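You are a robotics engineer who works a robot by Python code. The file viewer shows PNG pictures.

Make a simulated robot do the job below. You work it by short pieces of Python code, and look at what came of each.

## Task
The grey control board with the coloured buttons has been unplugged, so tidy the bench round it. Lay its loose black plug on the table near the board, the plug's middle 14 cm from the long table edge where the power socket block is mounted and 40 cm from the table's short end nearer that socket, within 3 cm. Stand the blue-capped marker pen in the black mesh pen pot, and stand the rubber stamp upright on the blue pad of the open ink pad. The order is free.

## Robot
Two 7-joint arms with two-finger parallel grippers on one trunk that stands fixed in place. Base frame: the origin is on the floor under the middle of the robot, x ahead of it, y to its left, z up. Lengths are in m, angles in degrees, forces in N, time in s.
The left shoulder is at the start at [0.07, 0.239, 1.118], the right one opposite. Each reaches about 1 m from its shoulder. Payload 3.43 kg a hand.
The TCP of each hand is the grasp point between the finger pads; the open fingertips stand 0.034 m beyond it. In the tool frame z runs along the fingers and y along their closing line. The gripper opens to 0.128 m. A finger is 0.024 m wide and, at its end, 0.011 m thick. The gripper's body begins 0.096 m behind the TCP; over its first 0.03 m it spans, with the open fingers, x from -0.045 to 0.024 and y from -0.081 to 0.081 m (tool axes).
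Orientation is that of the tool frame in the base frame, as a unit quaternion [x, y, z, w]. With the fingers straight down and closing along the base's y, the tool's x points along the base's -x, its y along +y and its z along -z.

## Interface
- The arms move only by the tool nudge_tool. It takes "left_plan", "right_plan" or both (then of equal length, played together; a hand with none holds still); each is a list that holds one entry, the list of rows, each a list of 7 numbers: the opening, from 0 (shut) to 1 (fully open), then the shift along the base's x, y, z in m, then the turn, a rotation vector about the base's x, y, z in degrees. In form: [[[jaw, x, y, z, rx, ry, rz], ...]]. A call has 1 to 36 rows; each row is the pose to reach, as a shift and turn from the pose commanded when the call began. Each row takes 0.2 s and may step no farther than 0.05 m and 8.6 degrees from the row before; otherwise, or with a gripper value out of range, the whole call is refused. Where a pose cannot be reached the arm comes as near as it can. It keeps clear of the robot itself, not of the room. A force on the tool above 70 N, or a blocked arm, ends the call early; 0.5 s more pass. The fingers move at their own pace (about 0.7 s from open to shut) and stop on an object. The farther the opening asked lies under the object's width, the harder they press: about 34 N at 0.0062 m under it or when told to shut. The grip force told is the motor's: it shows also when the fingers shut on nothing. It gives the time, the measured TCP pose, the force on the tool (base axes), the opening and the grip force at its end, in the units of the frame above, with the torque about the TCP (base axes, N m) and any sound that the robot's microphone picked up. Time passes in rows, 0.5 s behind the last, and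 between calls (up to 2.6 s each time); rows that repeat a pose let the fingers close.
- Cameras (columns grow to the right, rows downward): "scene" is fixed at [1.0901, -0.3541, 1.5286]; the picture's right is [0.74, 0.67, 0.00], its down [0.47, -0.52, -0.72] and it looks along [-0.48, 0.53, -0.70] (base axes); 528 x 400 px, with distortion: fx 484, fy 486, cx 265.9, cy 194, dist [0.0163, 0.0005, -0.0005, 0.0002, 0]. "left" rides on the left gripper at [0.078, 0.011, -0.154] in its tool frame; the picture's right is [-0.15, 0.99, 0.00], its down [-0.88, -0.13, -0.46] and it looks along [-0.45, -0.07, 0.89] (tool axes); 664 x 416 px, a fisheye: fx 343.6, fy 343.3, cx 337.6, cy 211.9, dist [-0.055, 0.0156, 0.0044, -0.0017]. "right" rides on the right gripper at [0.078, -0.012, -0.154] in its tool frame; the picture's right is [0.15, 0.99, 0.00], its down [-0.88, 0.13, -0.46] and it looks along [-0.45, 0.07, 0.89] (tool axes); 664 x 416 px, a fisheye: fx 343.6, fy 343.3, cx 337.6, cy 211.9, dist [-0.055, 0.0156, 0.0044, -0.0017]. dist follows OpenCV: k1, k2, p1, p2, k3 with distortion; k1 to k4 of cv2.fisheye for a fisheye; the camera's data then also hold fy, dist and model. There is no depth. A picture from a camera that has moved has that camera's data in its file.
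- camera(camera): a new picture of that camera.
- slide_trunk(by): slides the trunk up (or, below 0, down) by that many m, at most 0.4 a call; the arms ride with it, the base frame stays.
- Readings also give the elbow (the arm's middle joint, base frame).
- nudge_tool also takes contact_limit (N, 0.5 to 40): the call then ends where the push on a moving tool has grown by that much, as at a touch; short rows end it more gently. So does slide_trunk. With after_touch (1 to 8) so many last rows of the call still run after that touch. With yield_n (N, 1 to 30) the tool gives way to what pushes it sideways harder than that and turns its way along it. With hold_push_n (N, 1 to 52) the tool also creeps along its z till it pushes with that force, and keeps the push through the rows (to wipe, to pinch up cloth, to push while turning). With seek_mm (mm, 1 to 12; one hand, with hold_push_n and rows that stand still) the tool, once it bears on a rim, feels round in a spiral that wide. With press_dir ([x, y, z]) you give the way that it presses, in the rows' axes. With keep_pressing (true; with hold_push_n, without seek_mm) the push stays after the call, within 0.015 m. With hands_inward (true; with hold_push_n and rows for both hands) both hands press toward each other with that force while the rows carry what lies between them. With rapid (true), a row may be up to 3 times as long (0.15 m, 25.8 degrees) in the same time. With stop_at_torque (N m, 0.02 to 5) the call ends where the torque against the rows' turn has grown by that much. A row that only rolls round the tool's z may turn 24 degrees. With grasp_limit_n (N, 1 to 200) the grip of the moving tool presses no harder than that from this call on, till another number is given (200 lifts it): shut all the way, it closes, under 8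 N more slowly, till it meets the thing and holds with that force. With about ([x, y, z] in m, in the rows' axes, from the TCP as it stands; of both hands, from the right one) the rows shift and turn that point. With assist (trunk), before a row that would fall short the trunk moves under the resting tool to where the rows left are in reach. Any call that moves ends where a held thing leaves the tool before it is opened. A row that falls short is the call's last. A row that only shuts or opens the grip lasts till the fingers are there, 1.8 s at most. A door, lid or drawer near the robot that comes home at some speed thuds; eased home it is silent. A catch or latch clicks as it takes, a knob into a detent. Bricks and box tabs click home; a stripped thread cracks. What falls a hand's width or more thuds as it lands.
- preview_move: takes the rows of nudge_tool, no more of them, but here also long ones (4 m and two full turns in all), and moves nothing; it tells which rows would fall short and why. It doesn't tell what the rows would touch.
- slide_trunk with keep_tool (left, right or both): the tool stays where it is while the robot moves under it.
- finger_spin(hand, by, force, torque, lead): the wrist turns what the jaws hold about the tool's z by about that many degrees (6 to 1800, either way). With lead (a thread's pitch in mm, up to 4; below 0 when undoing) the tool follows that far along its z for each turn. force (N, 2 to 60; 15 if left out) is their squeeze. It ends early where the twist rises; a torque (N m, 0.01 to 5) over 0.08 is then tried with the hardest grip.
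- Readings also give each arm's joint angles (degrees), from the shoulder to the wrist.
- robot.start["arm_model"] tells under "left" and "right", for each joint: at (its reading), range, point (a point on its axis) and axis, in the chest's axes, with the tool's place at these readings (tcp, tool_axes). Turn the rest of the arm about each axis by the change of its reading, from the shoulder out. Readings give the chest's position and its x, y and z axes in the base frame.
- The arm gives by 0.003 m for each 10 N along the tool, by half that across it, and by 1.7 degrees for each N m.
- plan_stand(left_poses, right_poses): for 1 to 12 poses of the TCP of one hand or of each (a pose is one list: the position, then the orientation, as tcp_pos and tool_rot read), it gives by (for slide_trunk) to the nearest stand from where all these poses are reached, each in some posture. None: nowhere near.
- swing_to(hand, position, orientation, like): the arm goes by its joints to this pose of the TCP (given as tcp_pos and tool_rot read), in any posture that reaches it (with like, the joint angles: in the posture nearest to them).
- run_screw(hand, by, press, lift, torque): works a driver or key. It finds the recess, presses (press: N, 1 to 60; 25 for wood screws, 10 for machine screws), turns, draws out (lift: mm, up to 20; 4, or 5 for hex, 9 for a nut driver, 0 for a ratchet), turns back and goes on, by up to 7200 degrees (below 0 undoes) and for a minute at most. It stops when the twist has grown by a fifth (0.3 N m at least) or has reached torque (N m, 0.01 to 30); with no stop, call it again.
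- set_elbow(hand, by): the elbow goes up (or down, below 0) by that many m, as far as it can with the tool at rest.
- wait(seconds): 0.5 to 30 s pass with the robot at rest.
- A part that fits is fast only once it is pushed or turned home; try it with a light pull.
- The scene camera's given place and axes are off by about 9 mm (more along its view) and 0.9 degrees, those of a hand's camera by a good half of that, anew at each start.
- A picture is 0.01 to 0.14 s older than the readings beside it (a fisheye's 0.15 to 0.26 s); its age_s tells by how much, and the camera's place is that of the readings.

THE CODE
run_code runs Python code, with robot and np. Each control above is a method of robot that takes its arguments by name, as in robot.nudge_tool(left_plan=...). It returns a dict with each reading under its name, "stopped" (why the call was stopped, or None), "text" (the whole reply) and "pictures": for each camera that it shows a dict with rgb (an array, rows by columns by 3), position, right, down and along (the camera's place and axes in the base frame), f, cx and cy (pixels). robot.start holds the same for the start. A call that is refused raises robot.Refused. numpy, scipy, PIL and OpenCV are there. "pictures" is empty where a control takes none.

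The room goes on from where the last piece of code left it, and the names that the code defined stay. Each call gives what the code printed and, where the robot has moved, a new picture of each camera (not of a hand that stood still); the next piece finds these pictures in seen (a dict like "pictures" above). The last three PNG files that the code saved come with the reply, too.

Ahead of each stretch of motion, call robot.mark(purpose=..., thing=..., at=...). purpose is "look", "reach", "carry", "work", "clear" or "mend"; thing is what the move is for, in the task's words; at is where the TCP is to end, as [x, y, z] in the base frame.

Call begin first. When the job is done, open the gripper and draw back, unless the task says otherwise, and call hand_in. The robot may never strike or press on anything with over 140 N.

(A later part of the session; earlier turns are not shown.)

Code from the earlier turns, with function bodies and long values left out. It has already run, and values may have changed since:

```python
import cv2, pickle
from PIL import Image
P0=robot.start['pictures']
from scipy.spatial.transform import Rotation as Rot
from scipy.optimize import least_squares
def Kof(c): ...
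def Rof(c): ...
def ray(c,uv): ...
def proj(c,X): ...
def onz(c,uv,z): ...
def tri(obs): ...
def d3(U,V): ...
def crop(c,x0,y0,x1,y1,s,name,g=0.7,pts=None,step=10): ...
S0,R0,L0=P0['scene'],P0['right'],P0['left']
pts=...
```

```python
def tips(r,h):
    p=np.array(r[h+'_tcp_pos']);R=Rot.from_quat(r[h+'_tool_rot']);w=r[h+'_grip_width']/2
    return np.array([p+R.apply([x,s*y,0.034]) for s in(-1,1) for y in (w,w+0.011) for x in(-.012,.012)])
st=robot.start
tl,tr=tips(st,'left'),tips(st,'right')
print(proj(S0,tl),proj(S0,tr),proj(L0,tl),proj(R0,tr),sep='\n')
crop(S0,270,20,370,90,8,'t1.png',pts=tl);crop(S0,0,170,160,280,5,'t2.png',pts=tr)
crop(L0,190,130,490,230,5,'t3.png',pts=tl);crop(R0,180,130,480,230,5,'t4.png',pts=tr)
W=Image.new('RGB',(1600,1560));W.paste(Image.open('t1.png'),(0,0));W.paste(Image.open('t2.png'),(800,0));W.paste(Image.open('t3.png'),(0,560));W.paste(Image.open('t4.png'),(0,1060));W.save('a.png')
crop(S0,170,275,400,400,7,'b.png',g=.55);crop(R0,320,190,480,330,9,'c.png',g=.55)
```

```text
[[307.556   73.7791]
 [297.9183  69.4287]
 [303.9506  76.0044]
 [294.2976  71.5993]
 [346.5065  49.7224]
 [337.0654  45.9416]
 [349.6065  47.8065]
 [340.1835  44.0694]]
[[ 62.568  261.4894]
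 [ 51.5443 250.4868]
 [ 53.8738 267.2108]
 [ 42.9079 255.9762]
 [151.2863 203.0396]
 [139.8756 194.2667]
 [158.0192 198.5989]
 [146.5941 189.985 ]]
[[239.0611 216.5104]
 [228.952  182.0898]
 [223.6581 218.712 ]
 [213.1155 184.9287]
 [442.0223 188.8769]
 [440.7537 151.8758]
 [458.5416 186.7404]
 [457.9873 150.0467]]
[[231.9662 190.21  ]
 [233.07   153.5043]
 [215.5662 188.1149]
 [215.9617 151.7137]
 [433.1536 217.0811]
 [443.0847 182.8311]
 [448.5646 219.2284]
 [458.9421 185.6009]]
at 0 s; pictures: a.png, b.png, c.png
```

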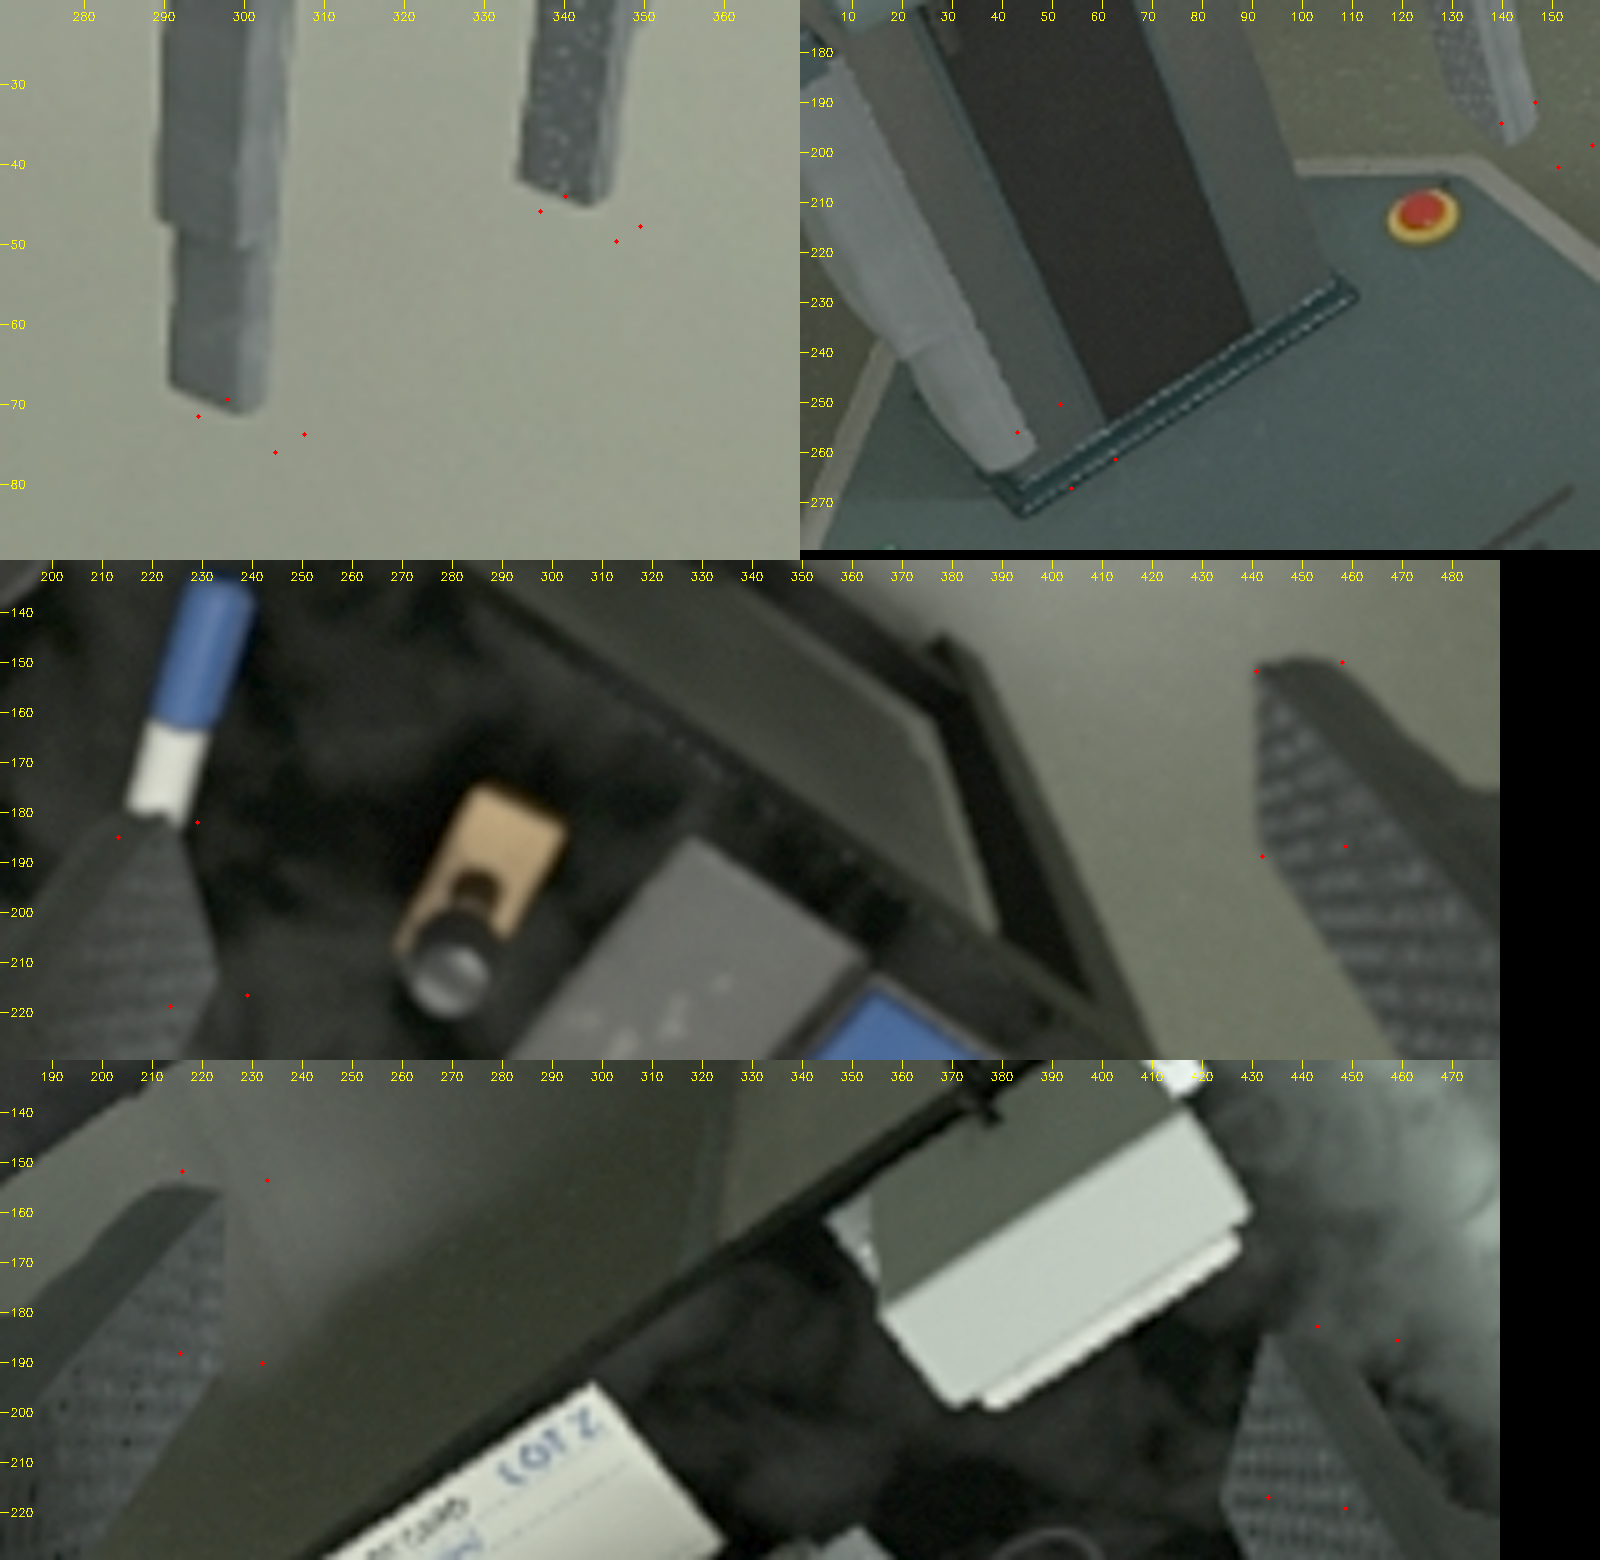

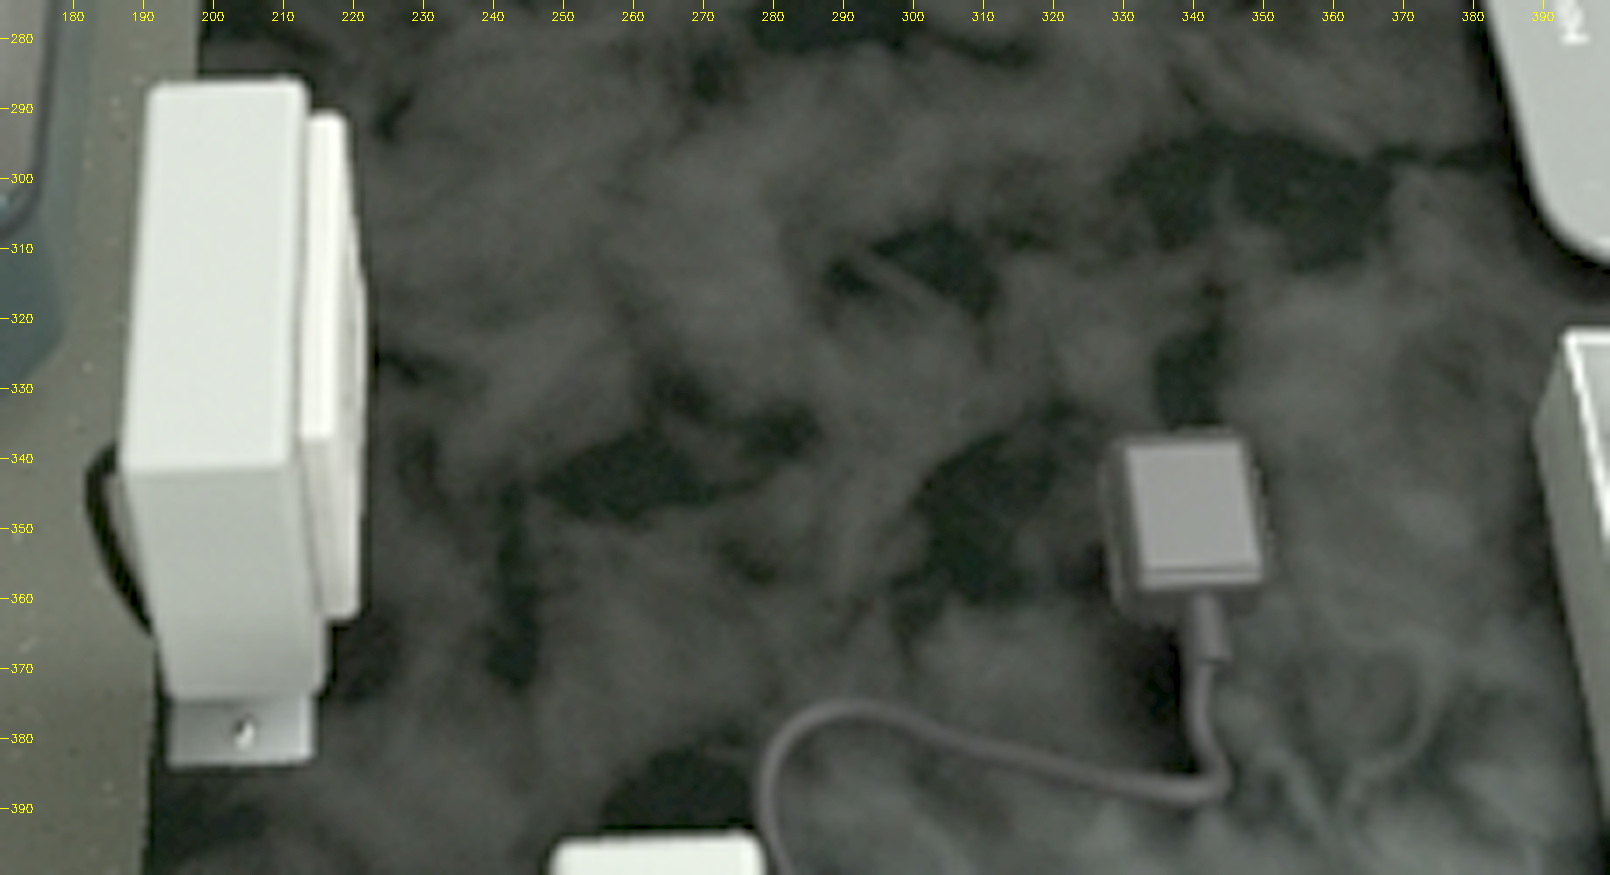

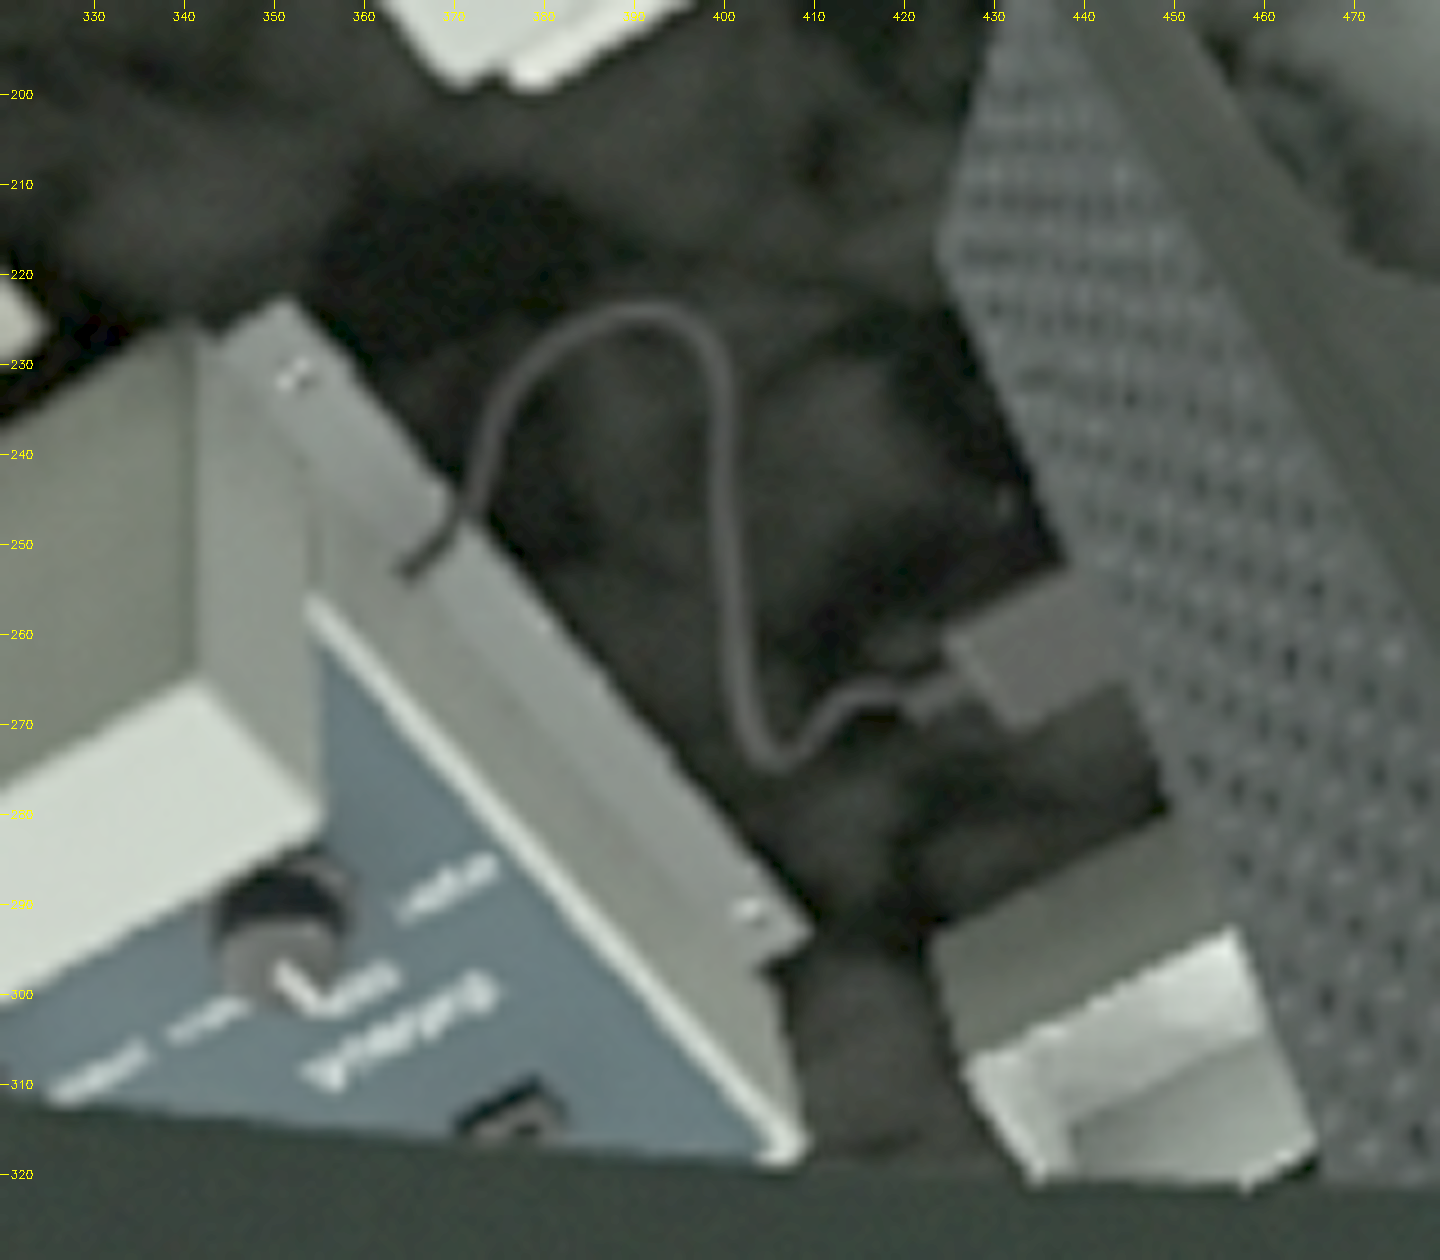

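```python
PIC={'S0':('scene',S0),'R0':('right',R0),'L0':('left',L0)}
nm={id(S0):'S0',id(R0):'R0',id(L0):'L0'}
OBS={k:[(nm[id(c)],np.array(uv),1.0) for c,uv in v] for k,v in pts.items()}
def add(k,s=0.7,**kw):
    OBS.setdefault(k,[])
    for p,uv in kw.items():
        OBS[k]=[o for o in OBS[k] if o[0]!=p]+[(p,np.array(uv,float),s)]
add('corner1',S0=(202.7,200.6),R0=(541,31.2),L0=(169.5,61.5))
add('potTop',S0=(229.5,186.8),R0=(563.5,85.8),L0=(154,129))
add('potBot',S0=(231.6,216),R0=(536.3,78),L0=(180.3,114.5))
add('knob',S0=(331,198),R0=(584.5,185.7),L0=(279.7,211.5),s=1.2)
add('st1',S0=(318.3,204.2),R0=(578.5,160.8),L0=(285,173.8))
add('st2',R0=(583.7,171.5),L0=(303.2,182.7))
add('st3',S0=(338.7,222.7),R0=(563.7,191))
add('st4',S0=(325.5,224.3),R0=(557.5,180),L0=(268.3,207.5))
add('sockA',S0=(191,286.7),R0=(416.3,139.5),L0=d3(236,711))
add('sockB',S0=(213,286),R0=(430.3,160),L0=d3(281,742))
add('sockC',S0=(210,341),R0=(370.3,200),L0=d3(258,847))
add('sockD',S0=(187.3,341.5),R0=(355.5,180),L0=d3(218,816))
add('boxA',S0=(393,322),R0=(456.7,292.7))
add('boxB',S0=d3(1219,1157),R0=(426.7,308.3))
add('tare',S0=d3(1418,740),R0=d3(1682,864))
add('card1',S0=d3(1253,591),R0=d3(1809,692),L0=d3(1234,708))
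add('card2',S0=d3(1354,586),R0=d3(1822,756),L0=d3(1330,769))
CTRL=[('L0',tl[0],(233,213),1.5),('L0',tl[1],(225,180.5),1.5),('L0',tl[4],(441.5,186.5),1.5),('L0',tl[5],(441,150.5),1.5),
('R0',tr[0],(223.5,192.5),1.5),('R0',tr[1],(224.5,156),1.5),('R0',tr[4],(424,218),1.5),('R0',tr[5],(433,184),1.5),
('S0',tl[3],(290.5,67.5),1),('S0',tl[2],(300,71.7),1),('S0',tl[4],(343.2,45.7),1),('S0',tl[5],(333.8,42),1),
('S0',tr[4],(141.5,199.3),1.2),('S0',tr[6],(148,195),1.2),('S0',tr[0],(47.3,259),1.2),('S0',tr[2],(38.5,264.7),1.2)]
CAMS=['scene','right','left']; OFF={k:np.zeros(6) for k in CAMS}
def corr(cam,c,off=None):
    o=OFF[cam] if off is None else off
    R=Rof(c);R2=R@Rot.from_rotvec(o[3:]).as_matrix();d=dict(c)
    d['position']=np.array(c['position'])+R@o[:3];d['right'],d['down'],d['along']=R2.T;return d
def C(p): return corr(*PIC[p])
SAMEZ=[['corner1','corner2','card1','card2'],['pad1','pad2','pad3','pad4'],['sockA','sockB','sockC','sockD'],['st1','st2','st3','st4'],['boxA','boxB']]
def BA(verbose=True):
    global X
    keys=[k for k in OBS if len(OBS[k])>1]
    x0=np.concatenate([OFF[k] for k in CAMS]+[tri([(C(p),uv) for p,uv,s in OBS[k]])[0] for k in keys])
    def f(x):
        off={k:x[6*i:6*i+6] for i,k in enumerate(CAMS)};Xs=dict(zip(keys,x[18:].reshape(-1,3)))
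        cs={p:corr(cam,c,off[cam]) for p,(cam,c) in PIC.items()};r=[]
        for p in cs:
            L=[(Xs[k],uv,s) for k in keys for q,uv,s in OBS[k] if q==p]+[(P,np.array(uv),s) for q,P,uv,s in CTRL if q==p]
            if L: r.append(((proj(cs[p],[l[0] for l in L])-np.array([l[1] for l in L]))/np.array([l[2] for l in L])[:,None]).ravel())
        r.append(off['scene']/np.array([.006,.006,.012,.01,.01,.01]))
        for k in CAMS[1:]: r.append(off[k]/np.array([.003,.003,.005,.0055,.0055,.0055]))
        for g in SAMEZ:
            z=np.array([Xs[k][2] for k in g if k in Xs]);r.append((z-z.mean())/.001)
        return np.concatenate(r)
    s=least_squares(f,x0,loss='soft_l1',x_scale=0.003)
    for i,k in enumerate(CAMS): OFF[k]=s.x[6*i:6*i+6];print(k,OFF[k][:3]*1000,np.degrees(OFF[k][3:]))
    X=dict(zip(keys,s.x[18:].reshape(-1,3)))
    cov=np.linalg.inv(s.jac.T@s.jac);sd=np.sqrt(np.diag(cov))[18:].reshape(-1,3)
    if verbose:
        for k,e in zip(keys,sd): print(k,X[k],np.round(e*1000,1),[(p,np.round(proj(C(p),X[k])[0]-uv,1).tolist()) for p,uv,_ in OBS[k]])
        print([(p,np.round(proj(C(p),P)[0]-uv,1).tolist()) for p,P,uv,_ in CTRL])
BA()
```

```text
scene [ 5.5569  6.0249 18.6817] [ 0.1139  0.2426 -0.1059]
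right [ 5.8487 -0.4305 -1.8598] [0.1297 0.0488 0.0736]
left [-0.2902  0.8308  2.4798] [-0.123   0.5292 -0.458 ]
corner1 [0.4637 0.1381 0.7389] [1.5 1.4 2.1] [('S0', [0.4, -0.3]), ('R0', [-0.2, 0.1]), ('L0', [-0.3, -0.1])]
corner2 [0.8844 0.5587 0.739 ] [2.3 2.9 2.3] [('S0', [-0.6, -0.2]), ('R0', [-0.2, 0.5]), ('L0', [0.2, 0.2])]
pad1 [0.7602 0.3997 0.7522] [1.8 2.  2.3] [('S0', [-0.0, 0.3]), ('R0', [-0.3, -0.1]), ('L0', [0.2, -0.2])]
pad2 [0.8031 0.4441 0.7519] [2.1 2.2 2.3] [('S0', [-0.5, -0.4]), ('R0', [-0.6, 1.4]), ('L0', [0.1, -0.3])]
pad3 [0.8753 0.3715 0.752 ] [2.  2.2 2.3] [('S0', [-0.3, -0.0]), ('R0', [-0.5, -0.2]), ('L0', [0.4, 0.3])]
pad4 [0.8307 0.3284 0.7517] [2.  2.1 2.3] [('S0', [0.4, 0.0]), ('R0', [1.1, -0.6]), ('L0', [-0.5, 0.4])]
knob [0.7079 0.281  0.8051] [1.8 1.7 2.6] [('S0', [-0.2, -0.2]), ('R0', [-0.2, 0.8]), ('L0', [-0.0, -0.4])]
potTop [0.5522 0.1412 0.8329] [1.2 1.3 1.8] [('S0', [0.2, 0.6]), ('R0', [0.5, -0.2]), ('L0', [-0.1, 0.1])]
potBot [0.5513 0.142  0.7467] [1.4 1.3 2.1] [('S0', [-0.1, 0.1]), ('R0', [0.1, 0.0]), ('L0', [0.0, 0.0])]
capEnd [0.599  0.2233 0.7511] [1.6 1.6 2.6] [('S0', [-0.0, 0.1]), ('R0', [0.1, 0.4]), ('L0', [-0.1, -0.3])]
capJ [0.6389 0.2003 0.7529] [2.  1.7 2.8] [('S0', [0.4, -0.1]), ('R0', [-0.2, 1.0]), ('L0', [-0.4, -1.1])]
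penEnd [0.7144 0.156  0.7483] [1.9 3.3 4.5] [('S0', [0.2, -0.3]), ('R0', [-0.3, -0.1])]
st1 [0.6723 0.2893 0.7559] [1.4 1.4 2. ] [('S0', [-0.4, -0.0]), ('R0', [0.2, -0.1]), ('L0', [0.1, 0.4])]
st2 [0.6899 0.3137 0.7561] [1.5 1.5 2.1] [('R0', [0.1, -0.1]), ('L0', [0.0, 0.1])]
st3 [0.7394 0.2754 0.7564] [1.7 2.2 2.2] [('S0', [0.3, 0.1]), ('R0', [-0.1, -0.4])]
st4 [0.722  0.2516 0.7561] [1.6 1.5 2.1] [('S0', [0.1, 0.6]), ('R0', [0.8, 0.4]), ('L0', [-0.3, -0.4])]
sockA [ 0.6856 -0.0791  0.8471] [1.2 1.  1.9] [('S0', [0.0, 0.2]), ('R0', [0.1, -0.2]), ('L0', [0.1, 0.2])]
sockB [ 0.7101 -0.0533  0.8464] [1.2 1.1 1.9] [('S0', [-0.2, -0.2]), ('R0', [0.1, -0.1]), ('L0', [-0.0, 0.9])]
sockC [ 0.7802 -0.1239  0.8473] [1.4 1.1 1.9] [('S0', [0.4, -0.1]), ('R0', [-0.4, -0.3]), ('L0', [0.2, -0.1])]
sockD [ 0.755  -0.1482  0.8471] [1.4 1.  1.9] [('S0', [-0.3, -0.0]), ('R0', [0.0, 0.3]), ('L0', [0.3, -0.4])]
boxA [0.9728 0.097  0.7898] [3.3 4.2 4.4] [('S0', [0.1, 18.2]), ('R0', [1.5, -0.6])]
boxB [1.0264 0.0464 0.7885] [2.4 2.4 4.4] [('S0', [-0.2, -0.4]), ('R0', [-0.3, 2.1])]
tare [0.9755 0.404  0.7566] [2.  3.7 3.7] [('S0', [-0.1, 0.1]), ('R0', [0.2, 0.1])]
card1 [0.8159 0.4744 0.7394] [1.7 2.1 2.2] [('S0', [-0.1, 0.2]), ('R0', [-0.3, -0.1]), ('L0', [0.3, -0.0])]
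card2 [0.8694 0.5329 0.7391] [2.  2.5 2.2] [('S0', [0.1, -0.2]), ('R0', [-0.4, -1.0]), ('L0', [0.1, 0.3])]
[('L0', [2.2, 0.7]), ('L0', [0.3, -1.7]), ('L0', [-0.8, 0.9]), ('L0', [-1.2, -0.6]), ('R0', [0.4, -0.4]), ('R0', [0.0, -0.0]), ('R0', [-0.5, 0.4]), ('R0', [-0.0, 0.2]), ('S0', [-0.4, -0.5]), ('S0', [-0.1, -0.2]), ('S0', [0.2, -0.4]), ('S0', [0.0, -0.5]), ('S0', [-0.4, -0.1]), ('S0', [0.2, -0.3]), ('S0', [0.5, 0.1]), ('S0', [0.1, 0.3])]
at 0 s; pictures: none, as the robot has not moved
```

```python
del OBS['boxA'];del OBS['boxB'];SAMEZ=SAMEZ[:-1];BA(False)
ZT=0.739
c1,c2=X['corner1'],X['corner2'];print(np.linalg.norm(c2-c1),np.degrees(np.arctan2(*(c2-c1)[[1,0]])))
eu=(c2-c1)*[1,1,0];eu/=np.linalg.norm(eu);ev=np.array([eu[1],-eu[0],0]);O=np.array([c1[0],c1[1],ZT])
def T(u,v,h=0): return O+eu*u+ev*v+np.array([0,0,h])
def UV(P): P=np.array(P)-O;return np.array([P@eu,P@ev,P[2]])
for uv in[(197.5,280),(189.7,399),(200.5,235)]: print('edge S',UV(onz(C('S0'),uv,ZT)))
for uv in[d3(1480,180),d3(1236,348),d3(900,575),d3(730,688),d3(540,840)]: print('edge R',UV(onz(C('R0'),uv,ZT)))
for k in X: print(k,UV(X[k]))
def ortho(c,h,u0,u1,v0,v1,s,g=.6,grid=.05):
    us=np.arange(u0,u1,1/s);vs=np.arange(v0,v1,1/s);U,V=np.meshgrid(us,vs)
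    P=O+U[...,None]*eu+V[...,None]*ev+[0,0,h];uv=proj(c,P.reshape(-1,3)).reshape(*U.shape,2).astype(np.float32)
    im=cv2.remap(c['rgb'],uv[...,0],uv[...,1],cv2.INTER_CUBIC);im=np.ascontiguousarray((255*(im/255.)**g).astype(np.uint8))
    for u in np.arange(np.ceil(u0/grid)*grid,u1,grid):
        cv2.putText(im,'%.2f'%u,(int((u-u0)*s)-12,12),0,.35,(255,255,0))
        for v in np.arange(np.ceil(v0/grid)*grid,v1,grid):
            cv2.circle(im,(int(round((u-u0)*s)),int(round((v-v0)*s))),1,(255,255,0),-1);cv2.putText(im,'%.2f'%v,(0,int((v-v0)*s)+4),0,.35,(255,255,0))
    cv2.circle(im,(int((.14-u0)*s),int((.40-v0)*s)),int(.03*s),(255,0,0),1)
    return im
Image.fromarray(np.hstack([ortho(C(p),0.004,-.05,.65,-.05,.9,1300) for p in('S0','R0')])).save('a.png')
for h in(.015,.02,.025,.03,.035):
    print(h,[UV(onz(C('S0'),uv,ZT+h))[:2] for uv in[(330,337),(347,337),(350,357),(333,358)]],[UV(onz(C('R0'),uv,ZT+h))[:2] for uv in[(425,261),(433,271)]],UV(onz(C('L0'),d3(590,935),ZT+h)))
crop(L0,160,285,270,330,10,'b.png',g=.55)
```

```text
scene [ 6.0419  5.3525 18.1067] [ 0.0681  0.219  -0.1368]
right [ 5.7856 -0.2553 -1.5915] [0.1842 0.0528 0.1085]
left [-0.4227  0.874   2.528 ] [-0.1074  0.5657 -0.4401]
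0.595063650033216 44.989901102600264
edge S [-0.001   0.2188  0.    ]
edge S [-0.0009  0.4483  0.    ]
edge S [-0.0009  0.104   0.    ]
edge R [-0.0015  0.1176  0.    ]
edge R [0.0035 0.2911 0.    ]
edge R [0.0012 0.5165 0.    ]
edge R [-0.0045  0.6491  0.    ]
edge R [-0.001   0.8616  0.    ]
corner1 [ 0.      0.     -0.0004]
corner2 [ 0.5951  0.     -0.0003]
pad1 [0.3948 0.0246 0.0129]
pad2 [0.4565 0.0236 0.0126]
pad3 [0.4563 0.126  0.0127]
pad4 [0.3942 0.1249 0.0124]
knob [0.2738 0.0716 0.0659]
potTop [0.0648 0.0604 0.0936]
potBot [0.0647 0.0591 0.0073]
capEnd [0.156  0.0354 0.0118]
capJ [0.168  0.0799 0.0136]
penEnd [0.1901 0.1646 0.0088]
st1 [0.2545 0.0405 0.0166]
st2 [0.2842 0.0358 0.0168]
st3 [0.2922 0.0979 0.017 ]
st4 [0.263  0.1023 0.0168]
sockA [0.0033 0.3105 0.1076]
sockB [0.0389 0.3097 0.107 ]
sockC [0.0386 0.4092 0.1078]
sockD [0.0036 0.4085 0.1076]
tare [0.5503 0.1737 0.0172]
card1 [0.487  0.0112 0.0001]
card2 [ 0.5663  0.0076 -0.0001]
0.015 [array([0.2356, 0.3591]), array([0.2649, 0.3604]), array([0.2637, 0.397 ]), array([0.2351, 0.3975])] [array([0.2474, 0.4132]), array([0.2791, 0.4118])] [0.2624 0.4032 0.015 ]
0.02 [array([0.2347, 0.3619]), array([0.2638, 0.3632]), array([0.2627, 0.3995]), array([0.2342, 0.4   ])] [array([0.2436, 0.4124]), array([0.275, 0.411])] [0.2618 0.3974 0.02  ]
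0.025 [array([0.2338, 0.3647]), array([0.2628, 0.366 ]), array([0.2616, 0.4021]), array([0.2333, 0.4026])] [array([0.2398, 0.4115]), array([0.2709, 0.4102])] [0.2612 0.3916 0.025 ]
0.03 [array([0.233 , 0.3675]), array([0.2617, 0.3688]), array([0.2605, 0.4046]), array([0.2325, 0.4051])] [array([0.236 , 0.4107]), array([0.2668, 0.4094])] [0.2606 0.3858 0.03  ]
0.035 [array([0.2321, 0.3703]), array([0.2606, 0.3716]), array([0.2594, 0.4071]), array([0.2316, 0.4076])] [array([0.2322, 0.4099]), array([0.2627, 0.4086])] [0.26  0.38  0.035]
at 0 s; pictures: a.png, b.png
```

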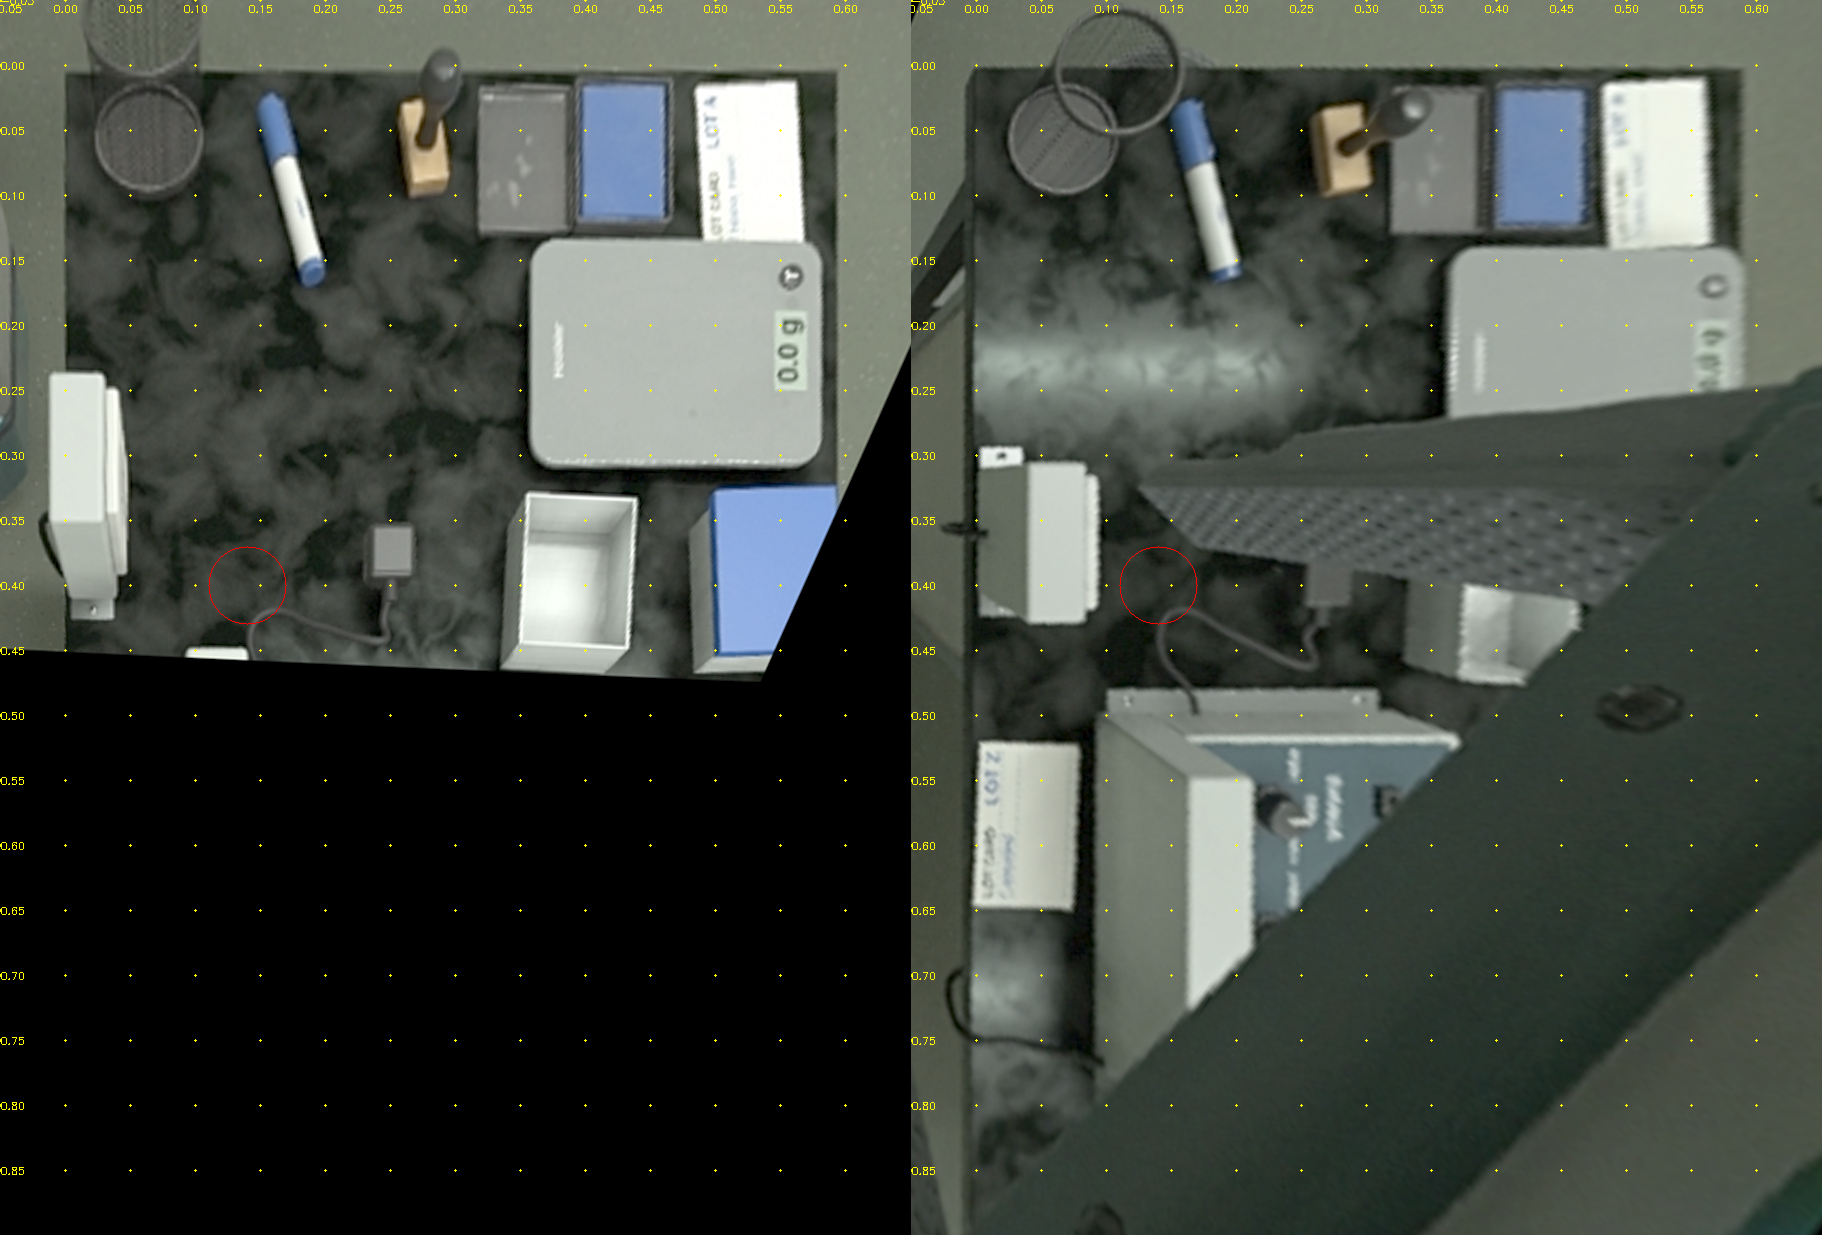

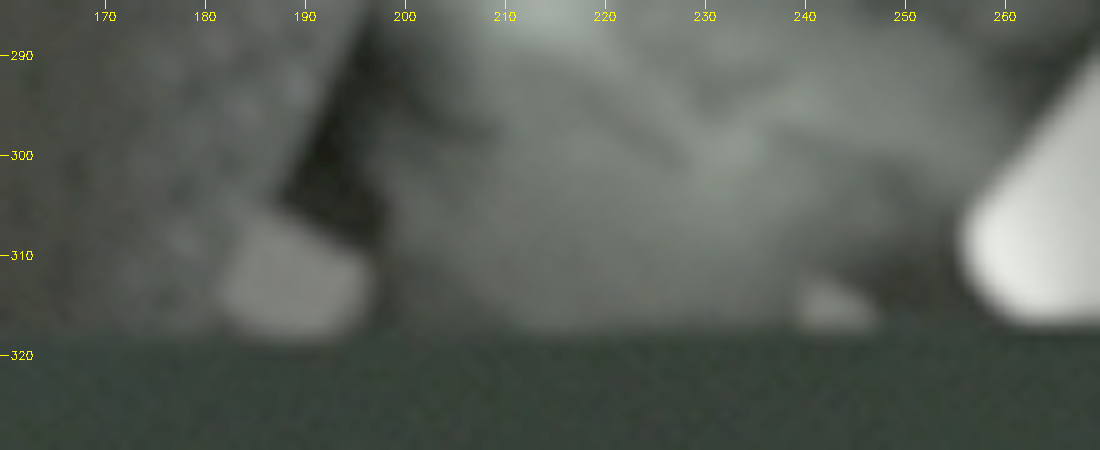

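```python
from scipy.spatial.transform import Slerp
from scipy.interpolate import PchipInterpolator, CubicSpline
RD=Rot.from_quat([0,1,0,0])
def ori(az,tilt): return Rot.from_euler('z',az,degrees=True)*Rot.from_euler('y',-tilt,degrees=True)*RD
def zax(R): return R.apply([0,0,1.])
cur={'r':robot.start,'jaw':1.0}
def pose(): r=cur['r'];return np.array(r['left_tcp_pos']),Rot.from_quat(r['left_tool_rot'])
def path(wps,vmax=0.045,wmax=7.5,start=None,blend=1.2,ramp=2.0):
    # wps: (pos,Rot,jaw); corners rounded, eased at both ends
    p0,R0_=pose() if start is None else start[:2]; j0=cur['jaw'] if start is None else start[2]
    Ps=np.array([p0]+[w[0] for w in wps]);Rs=[R0_]+[w[1] for w in wps];Js=np.array([j0]+[w[2] for w in wps])
    d=[max(np.linalg.norm(Ps[i+1]-Ps[i])/vmax,np.degrees((Rs[i+1]*Rs[i].inv()).magnitude())/wmax,1e-3) for i in range(len(wps))]
    s=np.r_[0,np.cumsum(d)];Q=np.array([r.as_quat() for r in Rs])
    for i in range(1,len(Q)):
        if Q[i]@Q[i-1]<0:Q[i]*=-1
    sl=Slerp(s,Rot.from_quat(Q))
    def raw(t):
        t=np.clip(t,0,s[-1]);return np.stack([np.interp(t,s,Ps[:,k]) for k in range(3)],1),sl(t),np.interp(t,s,Js)
    n=max(2,int(np.ceil(s[-1]+ramp)));tt=(np.arange(n)+.5);v=np.minimum(1,np.minimum(tt,n-tt)/ramp);ts=np.cumsum(v)/v.sum()*s[-1]
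    rows=[];ab=[]
    for t in ts:
        b=max(0,min(blend,t,s[-1]-t));P,R,J=raw(t+np.linspace(-b,b,15));P=P.mean(0);R=R.mean();J=float(np.clip(J.mean(),0,1))
        rows.append([J,*(P-p0).tolist(),*np.degrees((R*R0_.inv()).as_rotvec()).tolist()]);ab.append((P,R,J))
    return rows,ab
def show(r):
    print('t',r['time_s'],'stopped',r['stopped']);print(*[l for l in r['text'].split('\n') if not l.startswith(('right_','chest axes','time_s'))],sep='\n');print('uvh',UV(r['left_tcp_pos']))
def run(rows,**kw):
    r=robot.nudge_tool(left_plan=[rows],**kw);cur['r']=r;cur['jaw']=rows[-1][0];show(r);return r
def go(wps,kw={},**k): return run(path(wps,**k)[0],**kw)
JW=0.128
print('board back',UV(tri([(C('S0'),(249,394.7)),(C('R0'),(341.3,265))])[0]),UV(tri([(C('S0'),(278,393.7)),(C('R0'),(355,280))])[0]))
stc=np.mean([X['st%d'%i] for i in(1,2,3,4)],0);print('stamp',stc,X['knob'])
padc=np.mean([X['pad%d'%i] for i in(1,2,3,4)],0);print('pad',padc)
knob=np.array([(stc[0]+X['knob'][0])/2,(stc[1]+X['knob'][1])/2,X['knob'][2]])
Rs_=ori(-20,25)
tests={'stamp':(knob,Rs_),'pad':(padc+[0,0,.066],ori(-27.5,25))}
for b in(35,40,45,50):
    tests['plug%d'%b]=(T(.246,.39,.02)-.015*zax(ori(-45,b)),ori(-45,b))
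    tests['goal%d'%b]=(T(.14,.40,.02)-.015*zax(ori(-45,b)),ori(-45,b))
for k,(p,R) in tests.items(): print(k,robot.plan_stand(left_poses=[[*p.tolist(),*R.as_quat().tolist()]])['text'])
rows,ab=path([(knob-0.085*zax(Rs_),Rs_,.5)]);print(len(rows));print(robot.preview_move(left_plan=[rows])['text'])
# gripper outline check in the scene picture
p=np.array(st['right_tcp_pos']);R=Rot.from_quat(st['right_tool_rot'])
bx=[p+R.apply([x,y,z]) for x in(-.045,.024) for y in(-.081,.081) for z in np.arange(-.096,-.17,-.01)]
crop(C('S0'),0,0,200,220,6,'a.png',pts=bx)
```

```text
board back [0.0948 0.4992 0.1224] [0.1331 0.4996 0.1202]
stamp [0.7059 0.2827 0.7558] [0.7079 0.2811 0.8049]
pad [0.8174 0.3862 0.7516]
stamp by: 0.0
pad by: 0.0
plug35 by: None
goal35 by: -0.1
plug40 by: None
goal40 by: -0.1
plug45 by: -0.1
goal45 by: -0.1
plug50 by: -0.2
goal50 by: -0.2
8
every row is in reach
at 0 s; pictures: scene, a.png
```

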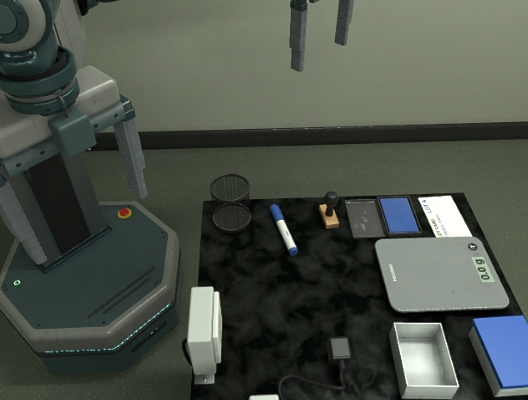

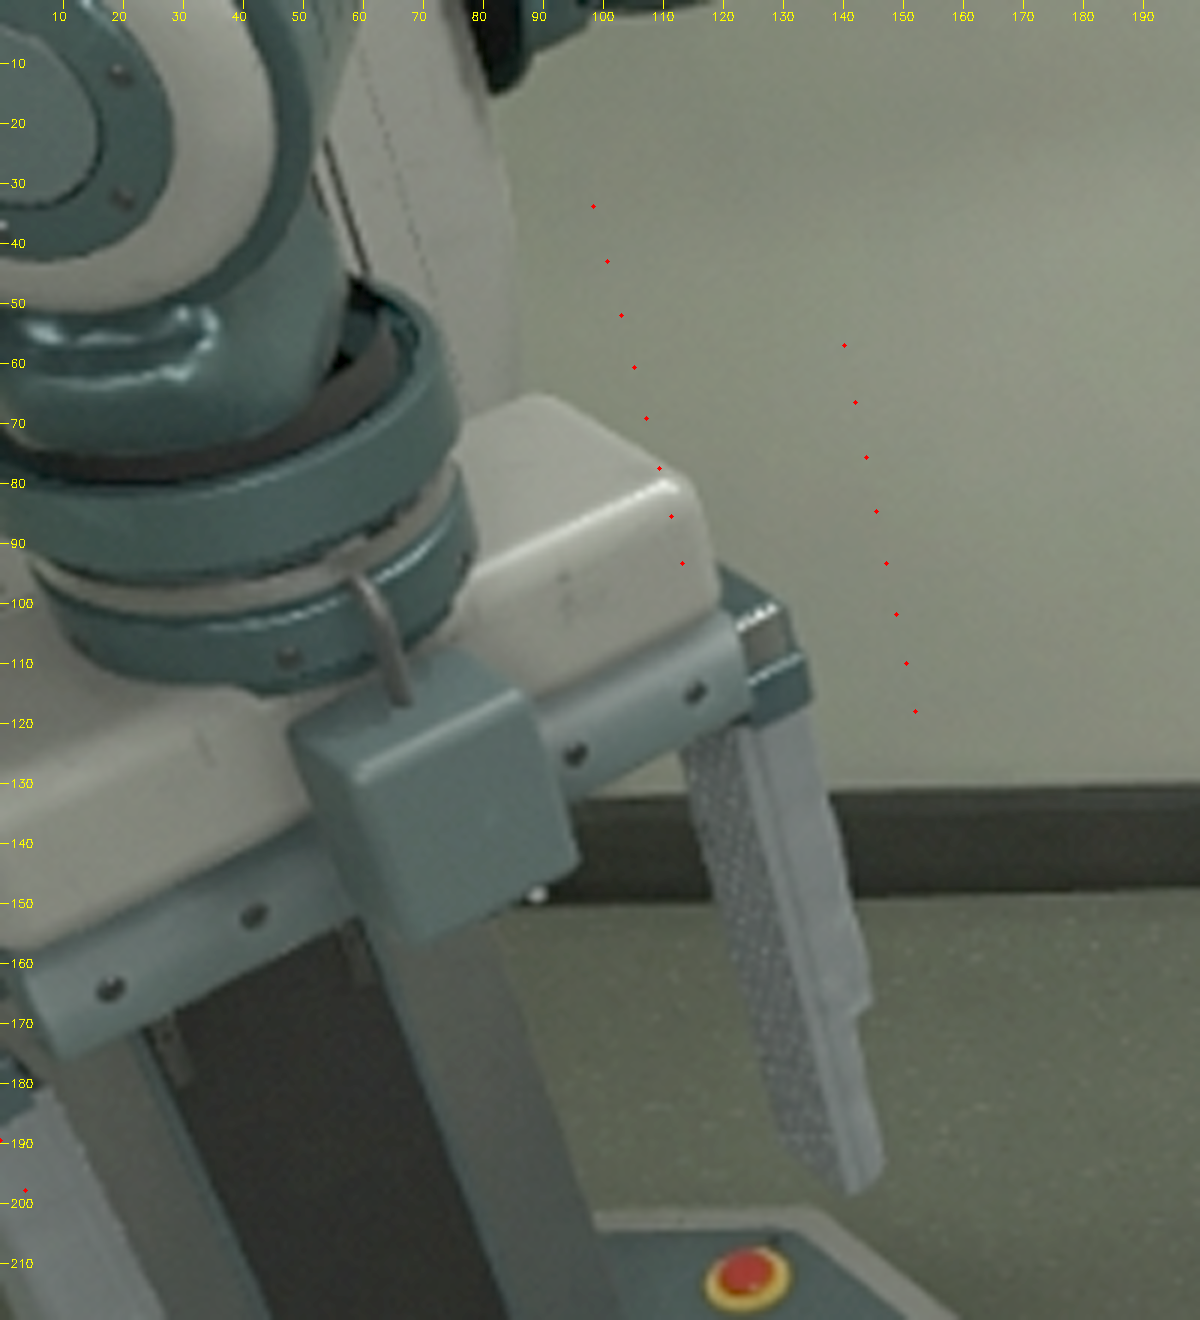

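```python
print('seat corner',tri([(C('R0'),d3(765,300)),(C('L0'),d3(303,575))]))
print('seat corner2',tri([(C('R0'),d3(428,540)),(C('L0'),d3(205,797))]))
for uv in[d3(0,200),d3(110,0),d3(80,258)]:
    print([onz(C('R0'),uv,z) for z in(.8,.9,1.0)])
AM=robot.start['arm_model']['left']
def fk(q,cz):
    Rm=np.eye(3);t=np.zeros(3);pts=[]
    for i in range(7):
        p=np.array(AM['point'][i]);a=np.array(AM['axis'][i]);pts.append(Rm@p+t)
        Ri=Rot.from_rotvec(a/np.linalg.norm(a)*np.radians(q[i]-AM['at'][i])).as_matrix()
        t=t+Rm@(p-Ri@p);Rm=Rm@Ri
    A=np.array(st['chest axes']).T;c=np.array([.0051,.001,cz])
    return A@(Rm@np.array(AM['tcp'])+t)+c,Rot.from_matrix(A@Rm@np.array(AM['tool_axes']).T),np.array(pts)@A.T+c
lo,hi=np.array(AM['range']).T
def ik(p,R,q0,cz):
    q0=np.clip(q0,lo+.1,hi-.1)
    def f(q):
        P,Q,_=fk(q,cz);return np.r_[(P-p)*1000,np.degrees((Q*R.inv()).as_rotvec())*3,(q-q0)*.02]
    s=least_squares(f,q0,bounds=(lo,hi));return s.x,np.linalg.norm(s.fun[:6])
def sim(wps,q,cz,start):
    for w in wps:
        rows,ab=path([w],start=start);em=0
        for P,R,J in ab: q,e=ik(P,R,q,cz);em=max(em,e)
        print(len(rows),np.round(q),'err',round(em,1),'elbow',fk(q,cz)[2][3]);start=w
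    return q
q=np.array(st['left_joint angles']);p0,R0_=pose()
pen_g=T(.165,.066,.01)
W=[(*tests['stamp'],0),(*tests['pad'],0),(*tests['plug45'],0),(*tests['goal45'],0),(pen_g-.024*zax(ori(-30,20)),ori(-30,20),0),(X['potTop']+[0,0,.14],ori(-110,55),0),(X['potTop']+[0,0,.04],ori(-110,55),0)]
sim(W,q,1.118-.13,(p0-[0,0,.13],R0_,1))
```

```text
seat corner (array([ 0.7366, -0.3843,  0.4265]), [array([0. , 1.1]), array([-0.3, -0.8])])
seat corner2 (array([ 0.9854, -0.7173,  0.4478]), [array([0. , 0.7]), array([-0.2, -0.5])])
[array([ 0.5945, -0.9059,  0.8   ]), array([ 0.5939, -0.7558,  0.9   ]), array([ 0.5933, -0.6057,  1.    ])]
[array([ 0.4756, -0.7734,  0.8   ]), array([ 0.5002, -0.6514,  0.9   ]), array([ 0.5248, -0.5293,  1.    ])]
[array([ 0.6444, -0.7985,  0.8   ]), array([ 0.6332, -0.6711,  0.9   ]), array([ 0.6221, -0.5438,  1.    ])]
7 [ 81.  49. -73.  99.  74. -80.  29.] err 0.0 elbow [0.3717 0.5435 0.9528]
6 [ 84.  43. -70.  63.  83. -78.  -9.] err 0.0 elbow [0.4057 0.5069 0.9662]
10 [ 78.  14. -68.  49.  80. -53. -17.] err 0.0 elbow [0.4863 0.3127 0.9109]
5 [ 76.  15. -72.  68.  67. -53.   7.] err 0.0 elbow [0.4828 0.3179 0.8983]
10 [ 79.  48. -74. 114.  75. -83.  34.] err 0.0 elbow [0.3758 0.5372 0.9379]
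14 [ 77.  43. -50.  95. 129. -89. -49.] err 0.0 elbow [0.3979 0.5122 0.935 ]
5 [ 67.  45. -52.  98. 124. -85. -57.] err 0.0 elbow [0.3757 0.5225 0.883 ]
at 0 s; pictures: none, as the robot has not moved
```

```python
pre=knob-0.085*zax(Rs_)
robot.mark(purpose='reach',thing='rubber stamp',at=knob.tolist())
r=robot.slide_trunk(by=-0.12);cur['r']=r;show(r);print(r['right_tcp_pos'],r['right_contact_force'])
rows,ab=path([(pre,Rs_,.5)]);pv=robot.preview_move(left_plan=[rows])['text'];print(pv)
if 'every row' in pv: r=run(rows)
```

```text
t 2.2 stopped None
left_tcp_pos: [0.5802, 0.3772, 0.9586]
left_tool_rot: [-0.001, 1.0, -0.001, -0.001]
left_contact_force: [-0.2, -0.7, -0.1]
left_torque: [-0.03, 0.01, 0.0]
left_grip_width: 0.1282
left_grasp_force: 0.0
left_joint angles: [98.5, 54.4, -70.6, 97.1, 98.8, -115.2, 45.6]
left_elbow: [0.3401, 0.5712, 1.0485]
trunk travel left (down, up): [-0.478, 0.462]
chest position: [0.0043, 0.0017, 0.9981]
uvh [ 0.2514 -0.0866  0.2196]
[0.6696, -0.1933, 0.9979] [-0.4, 0.4, -0.1]
every row is in reach
t 4.7 stopped None
left_tcp_pos: [0.6709, 0.294, 0.8813]
left_tool_rot: [0.17, 0.961, -0.039, 0.214]
left_contact_force: [-0.2, 0.4, -0.3]
left_torque: [0.0, -0.03, 0.01]
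left_grip_width: 0.0639
left_grasp_force: 0.0
left_joint angles: [90.3, 53.6, -74.4, 105.6, 81.1, -83.7, 31.5]
left_elbow: [0.3497, 0.5646, 1.0069]
left joints allow a turn about the tool's z of: [200.0, -140.0]
trunk travel left (down, up): [-0.478, 0.462]
chest position: [0.0048, 0.0008, 0.9982]
uvh [0.2567 0.0364 0.1423]
at 5 s; pictures: scene, right, left
```

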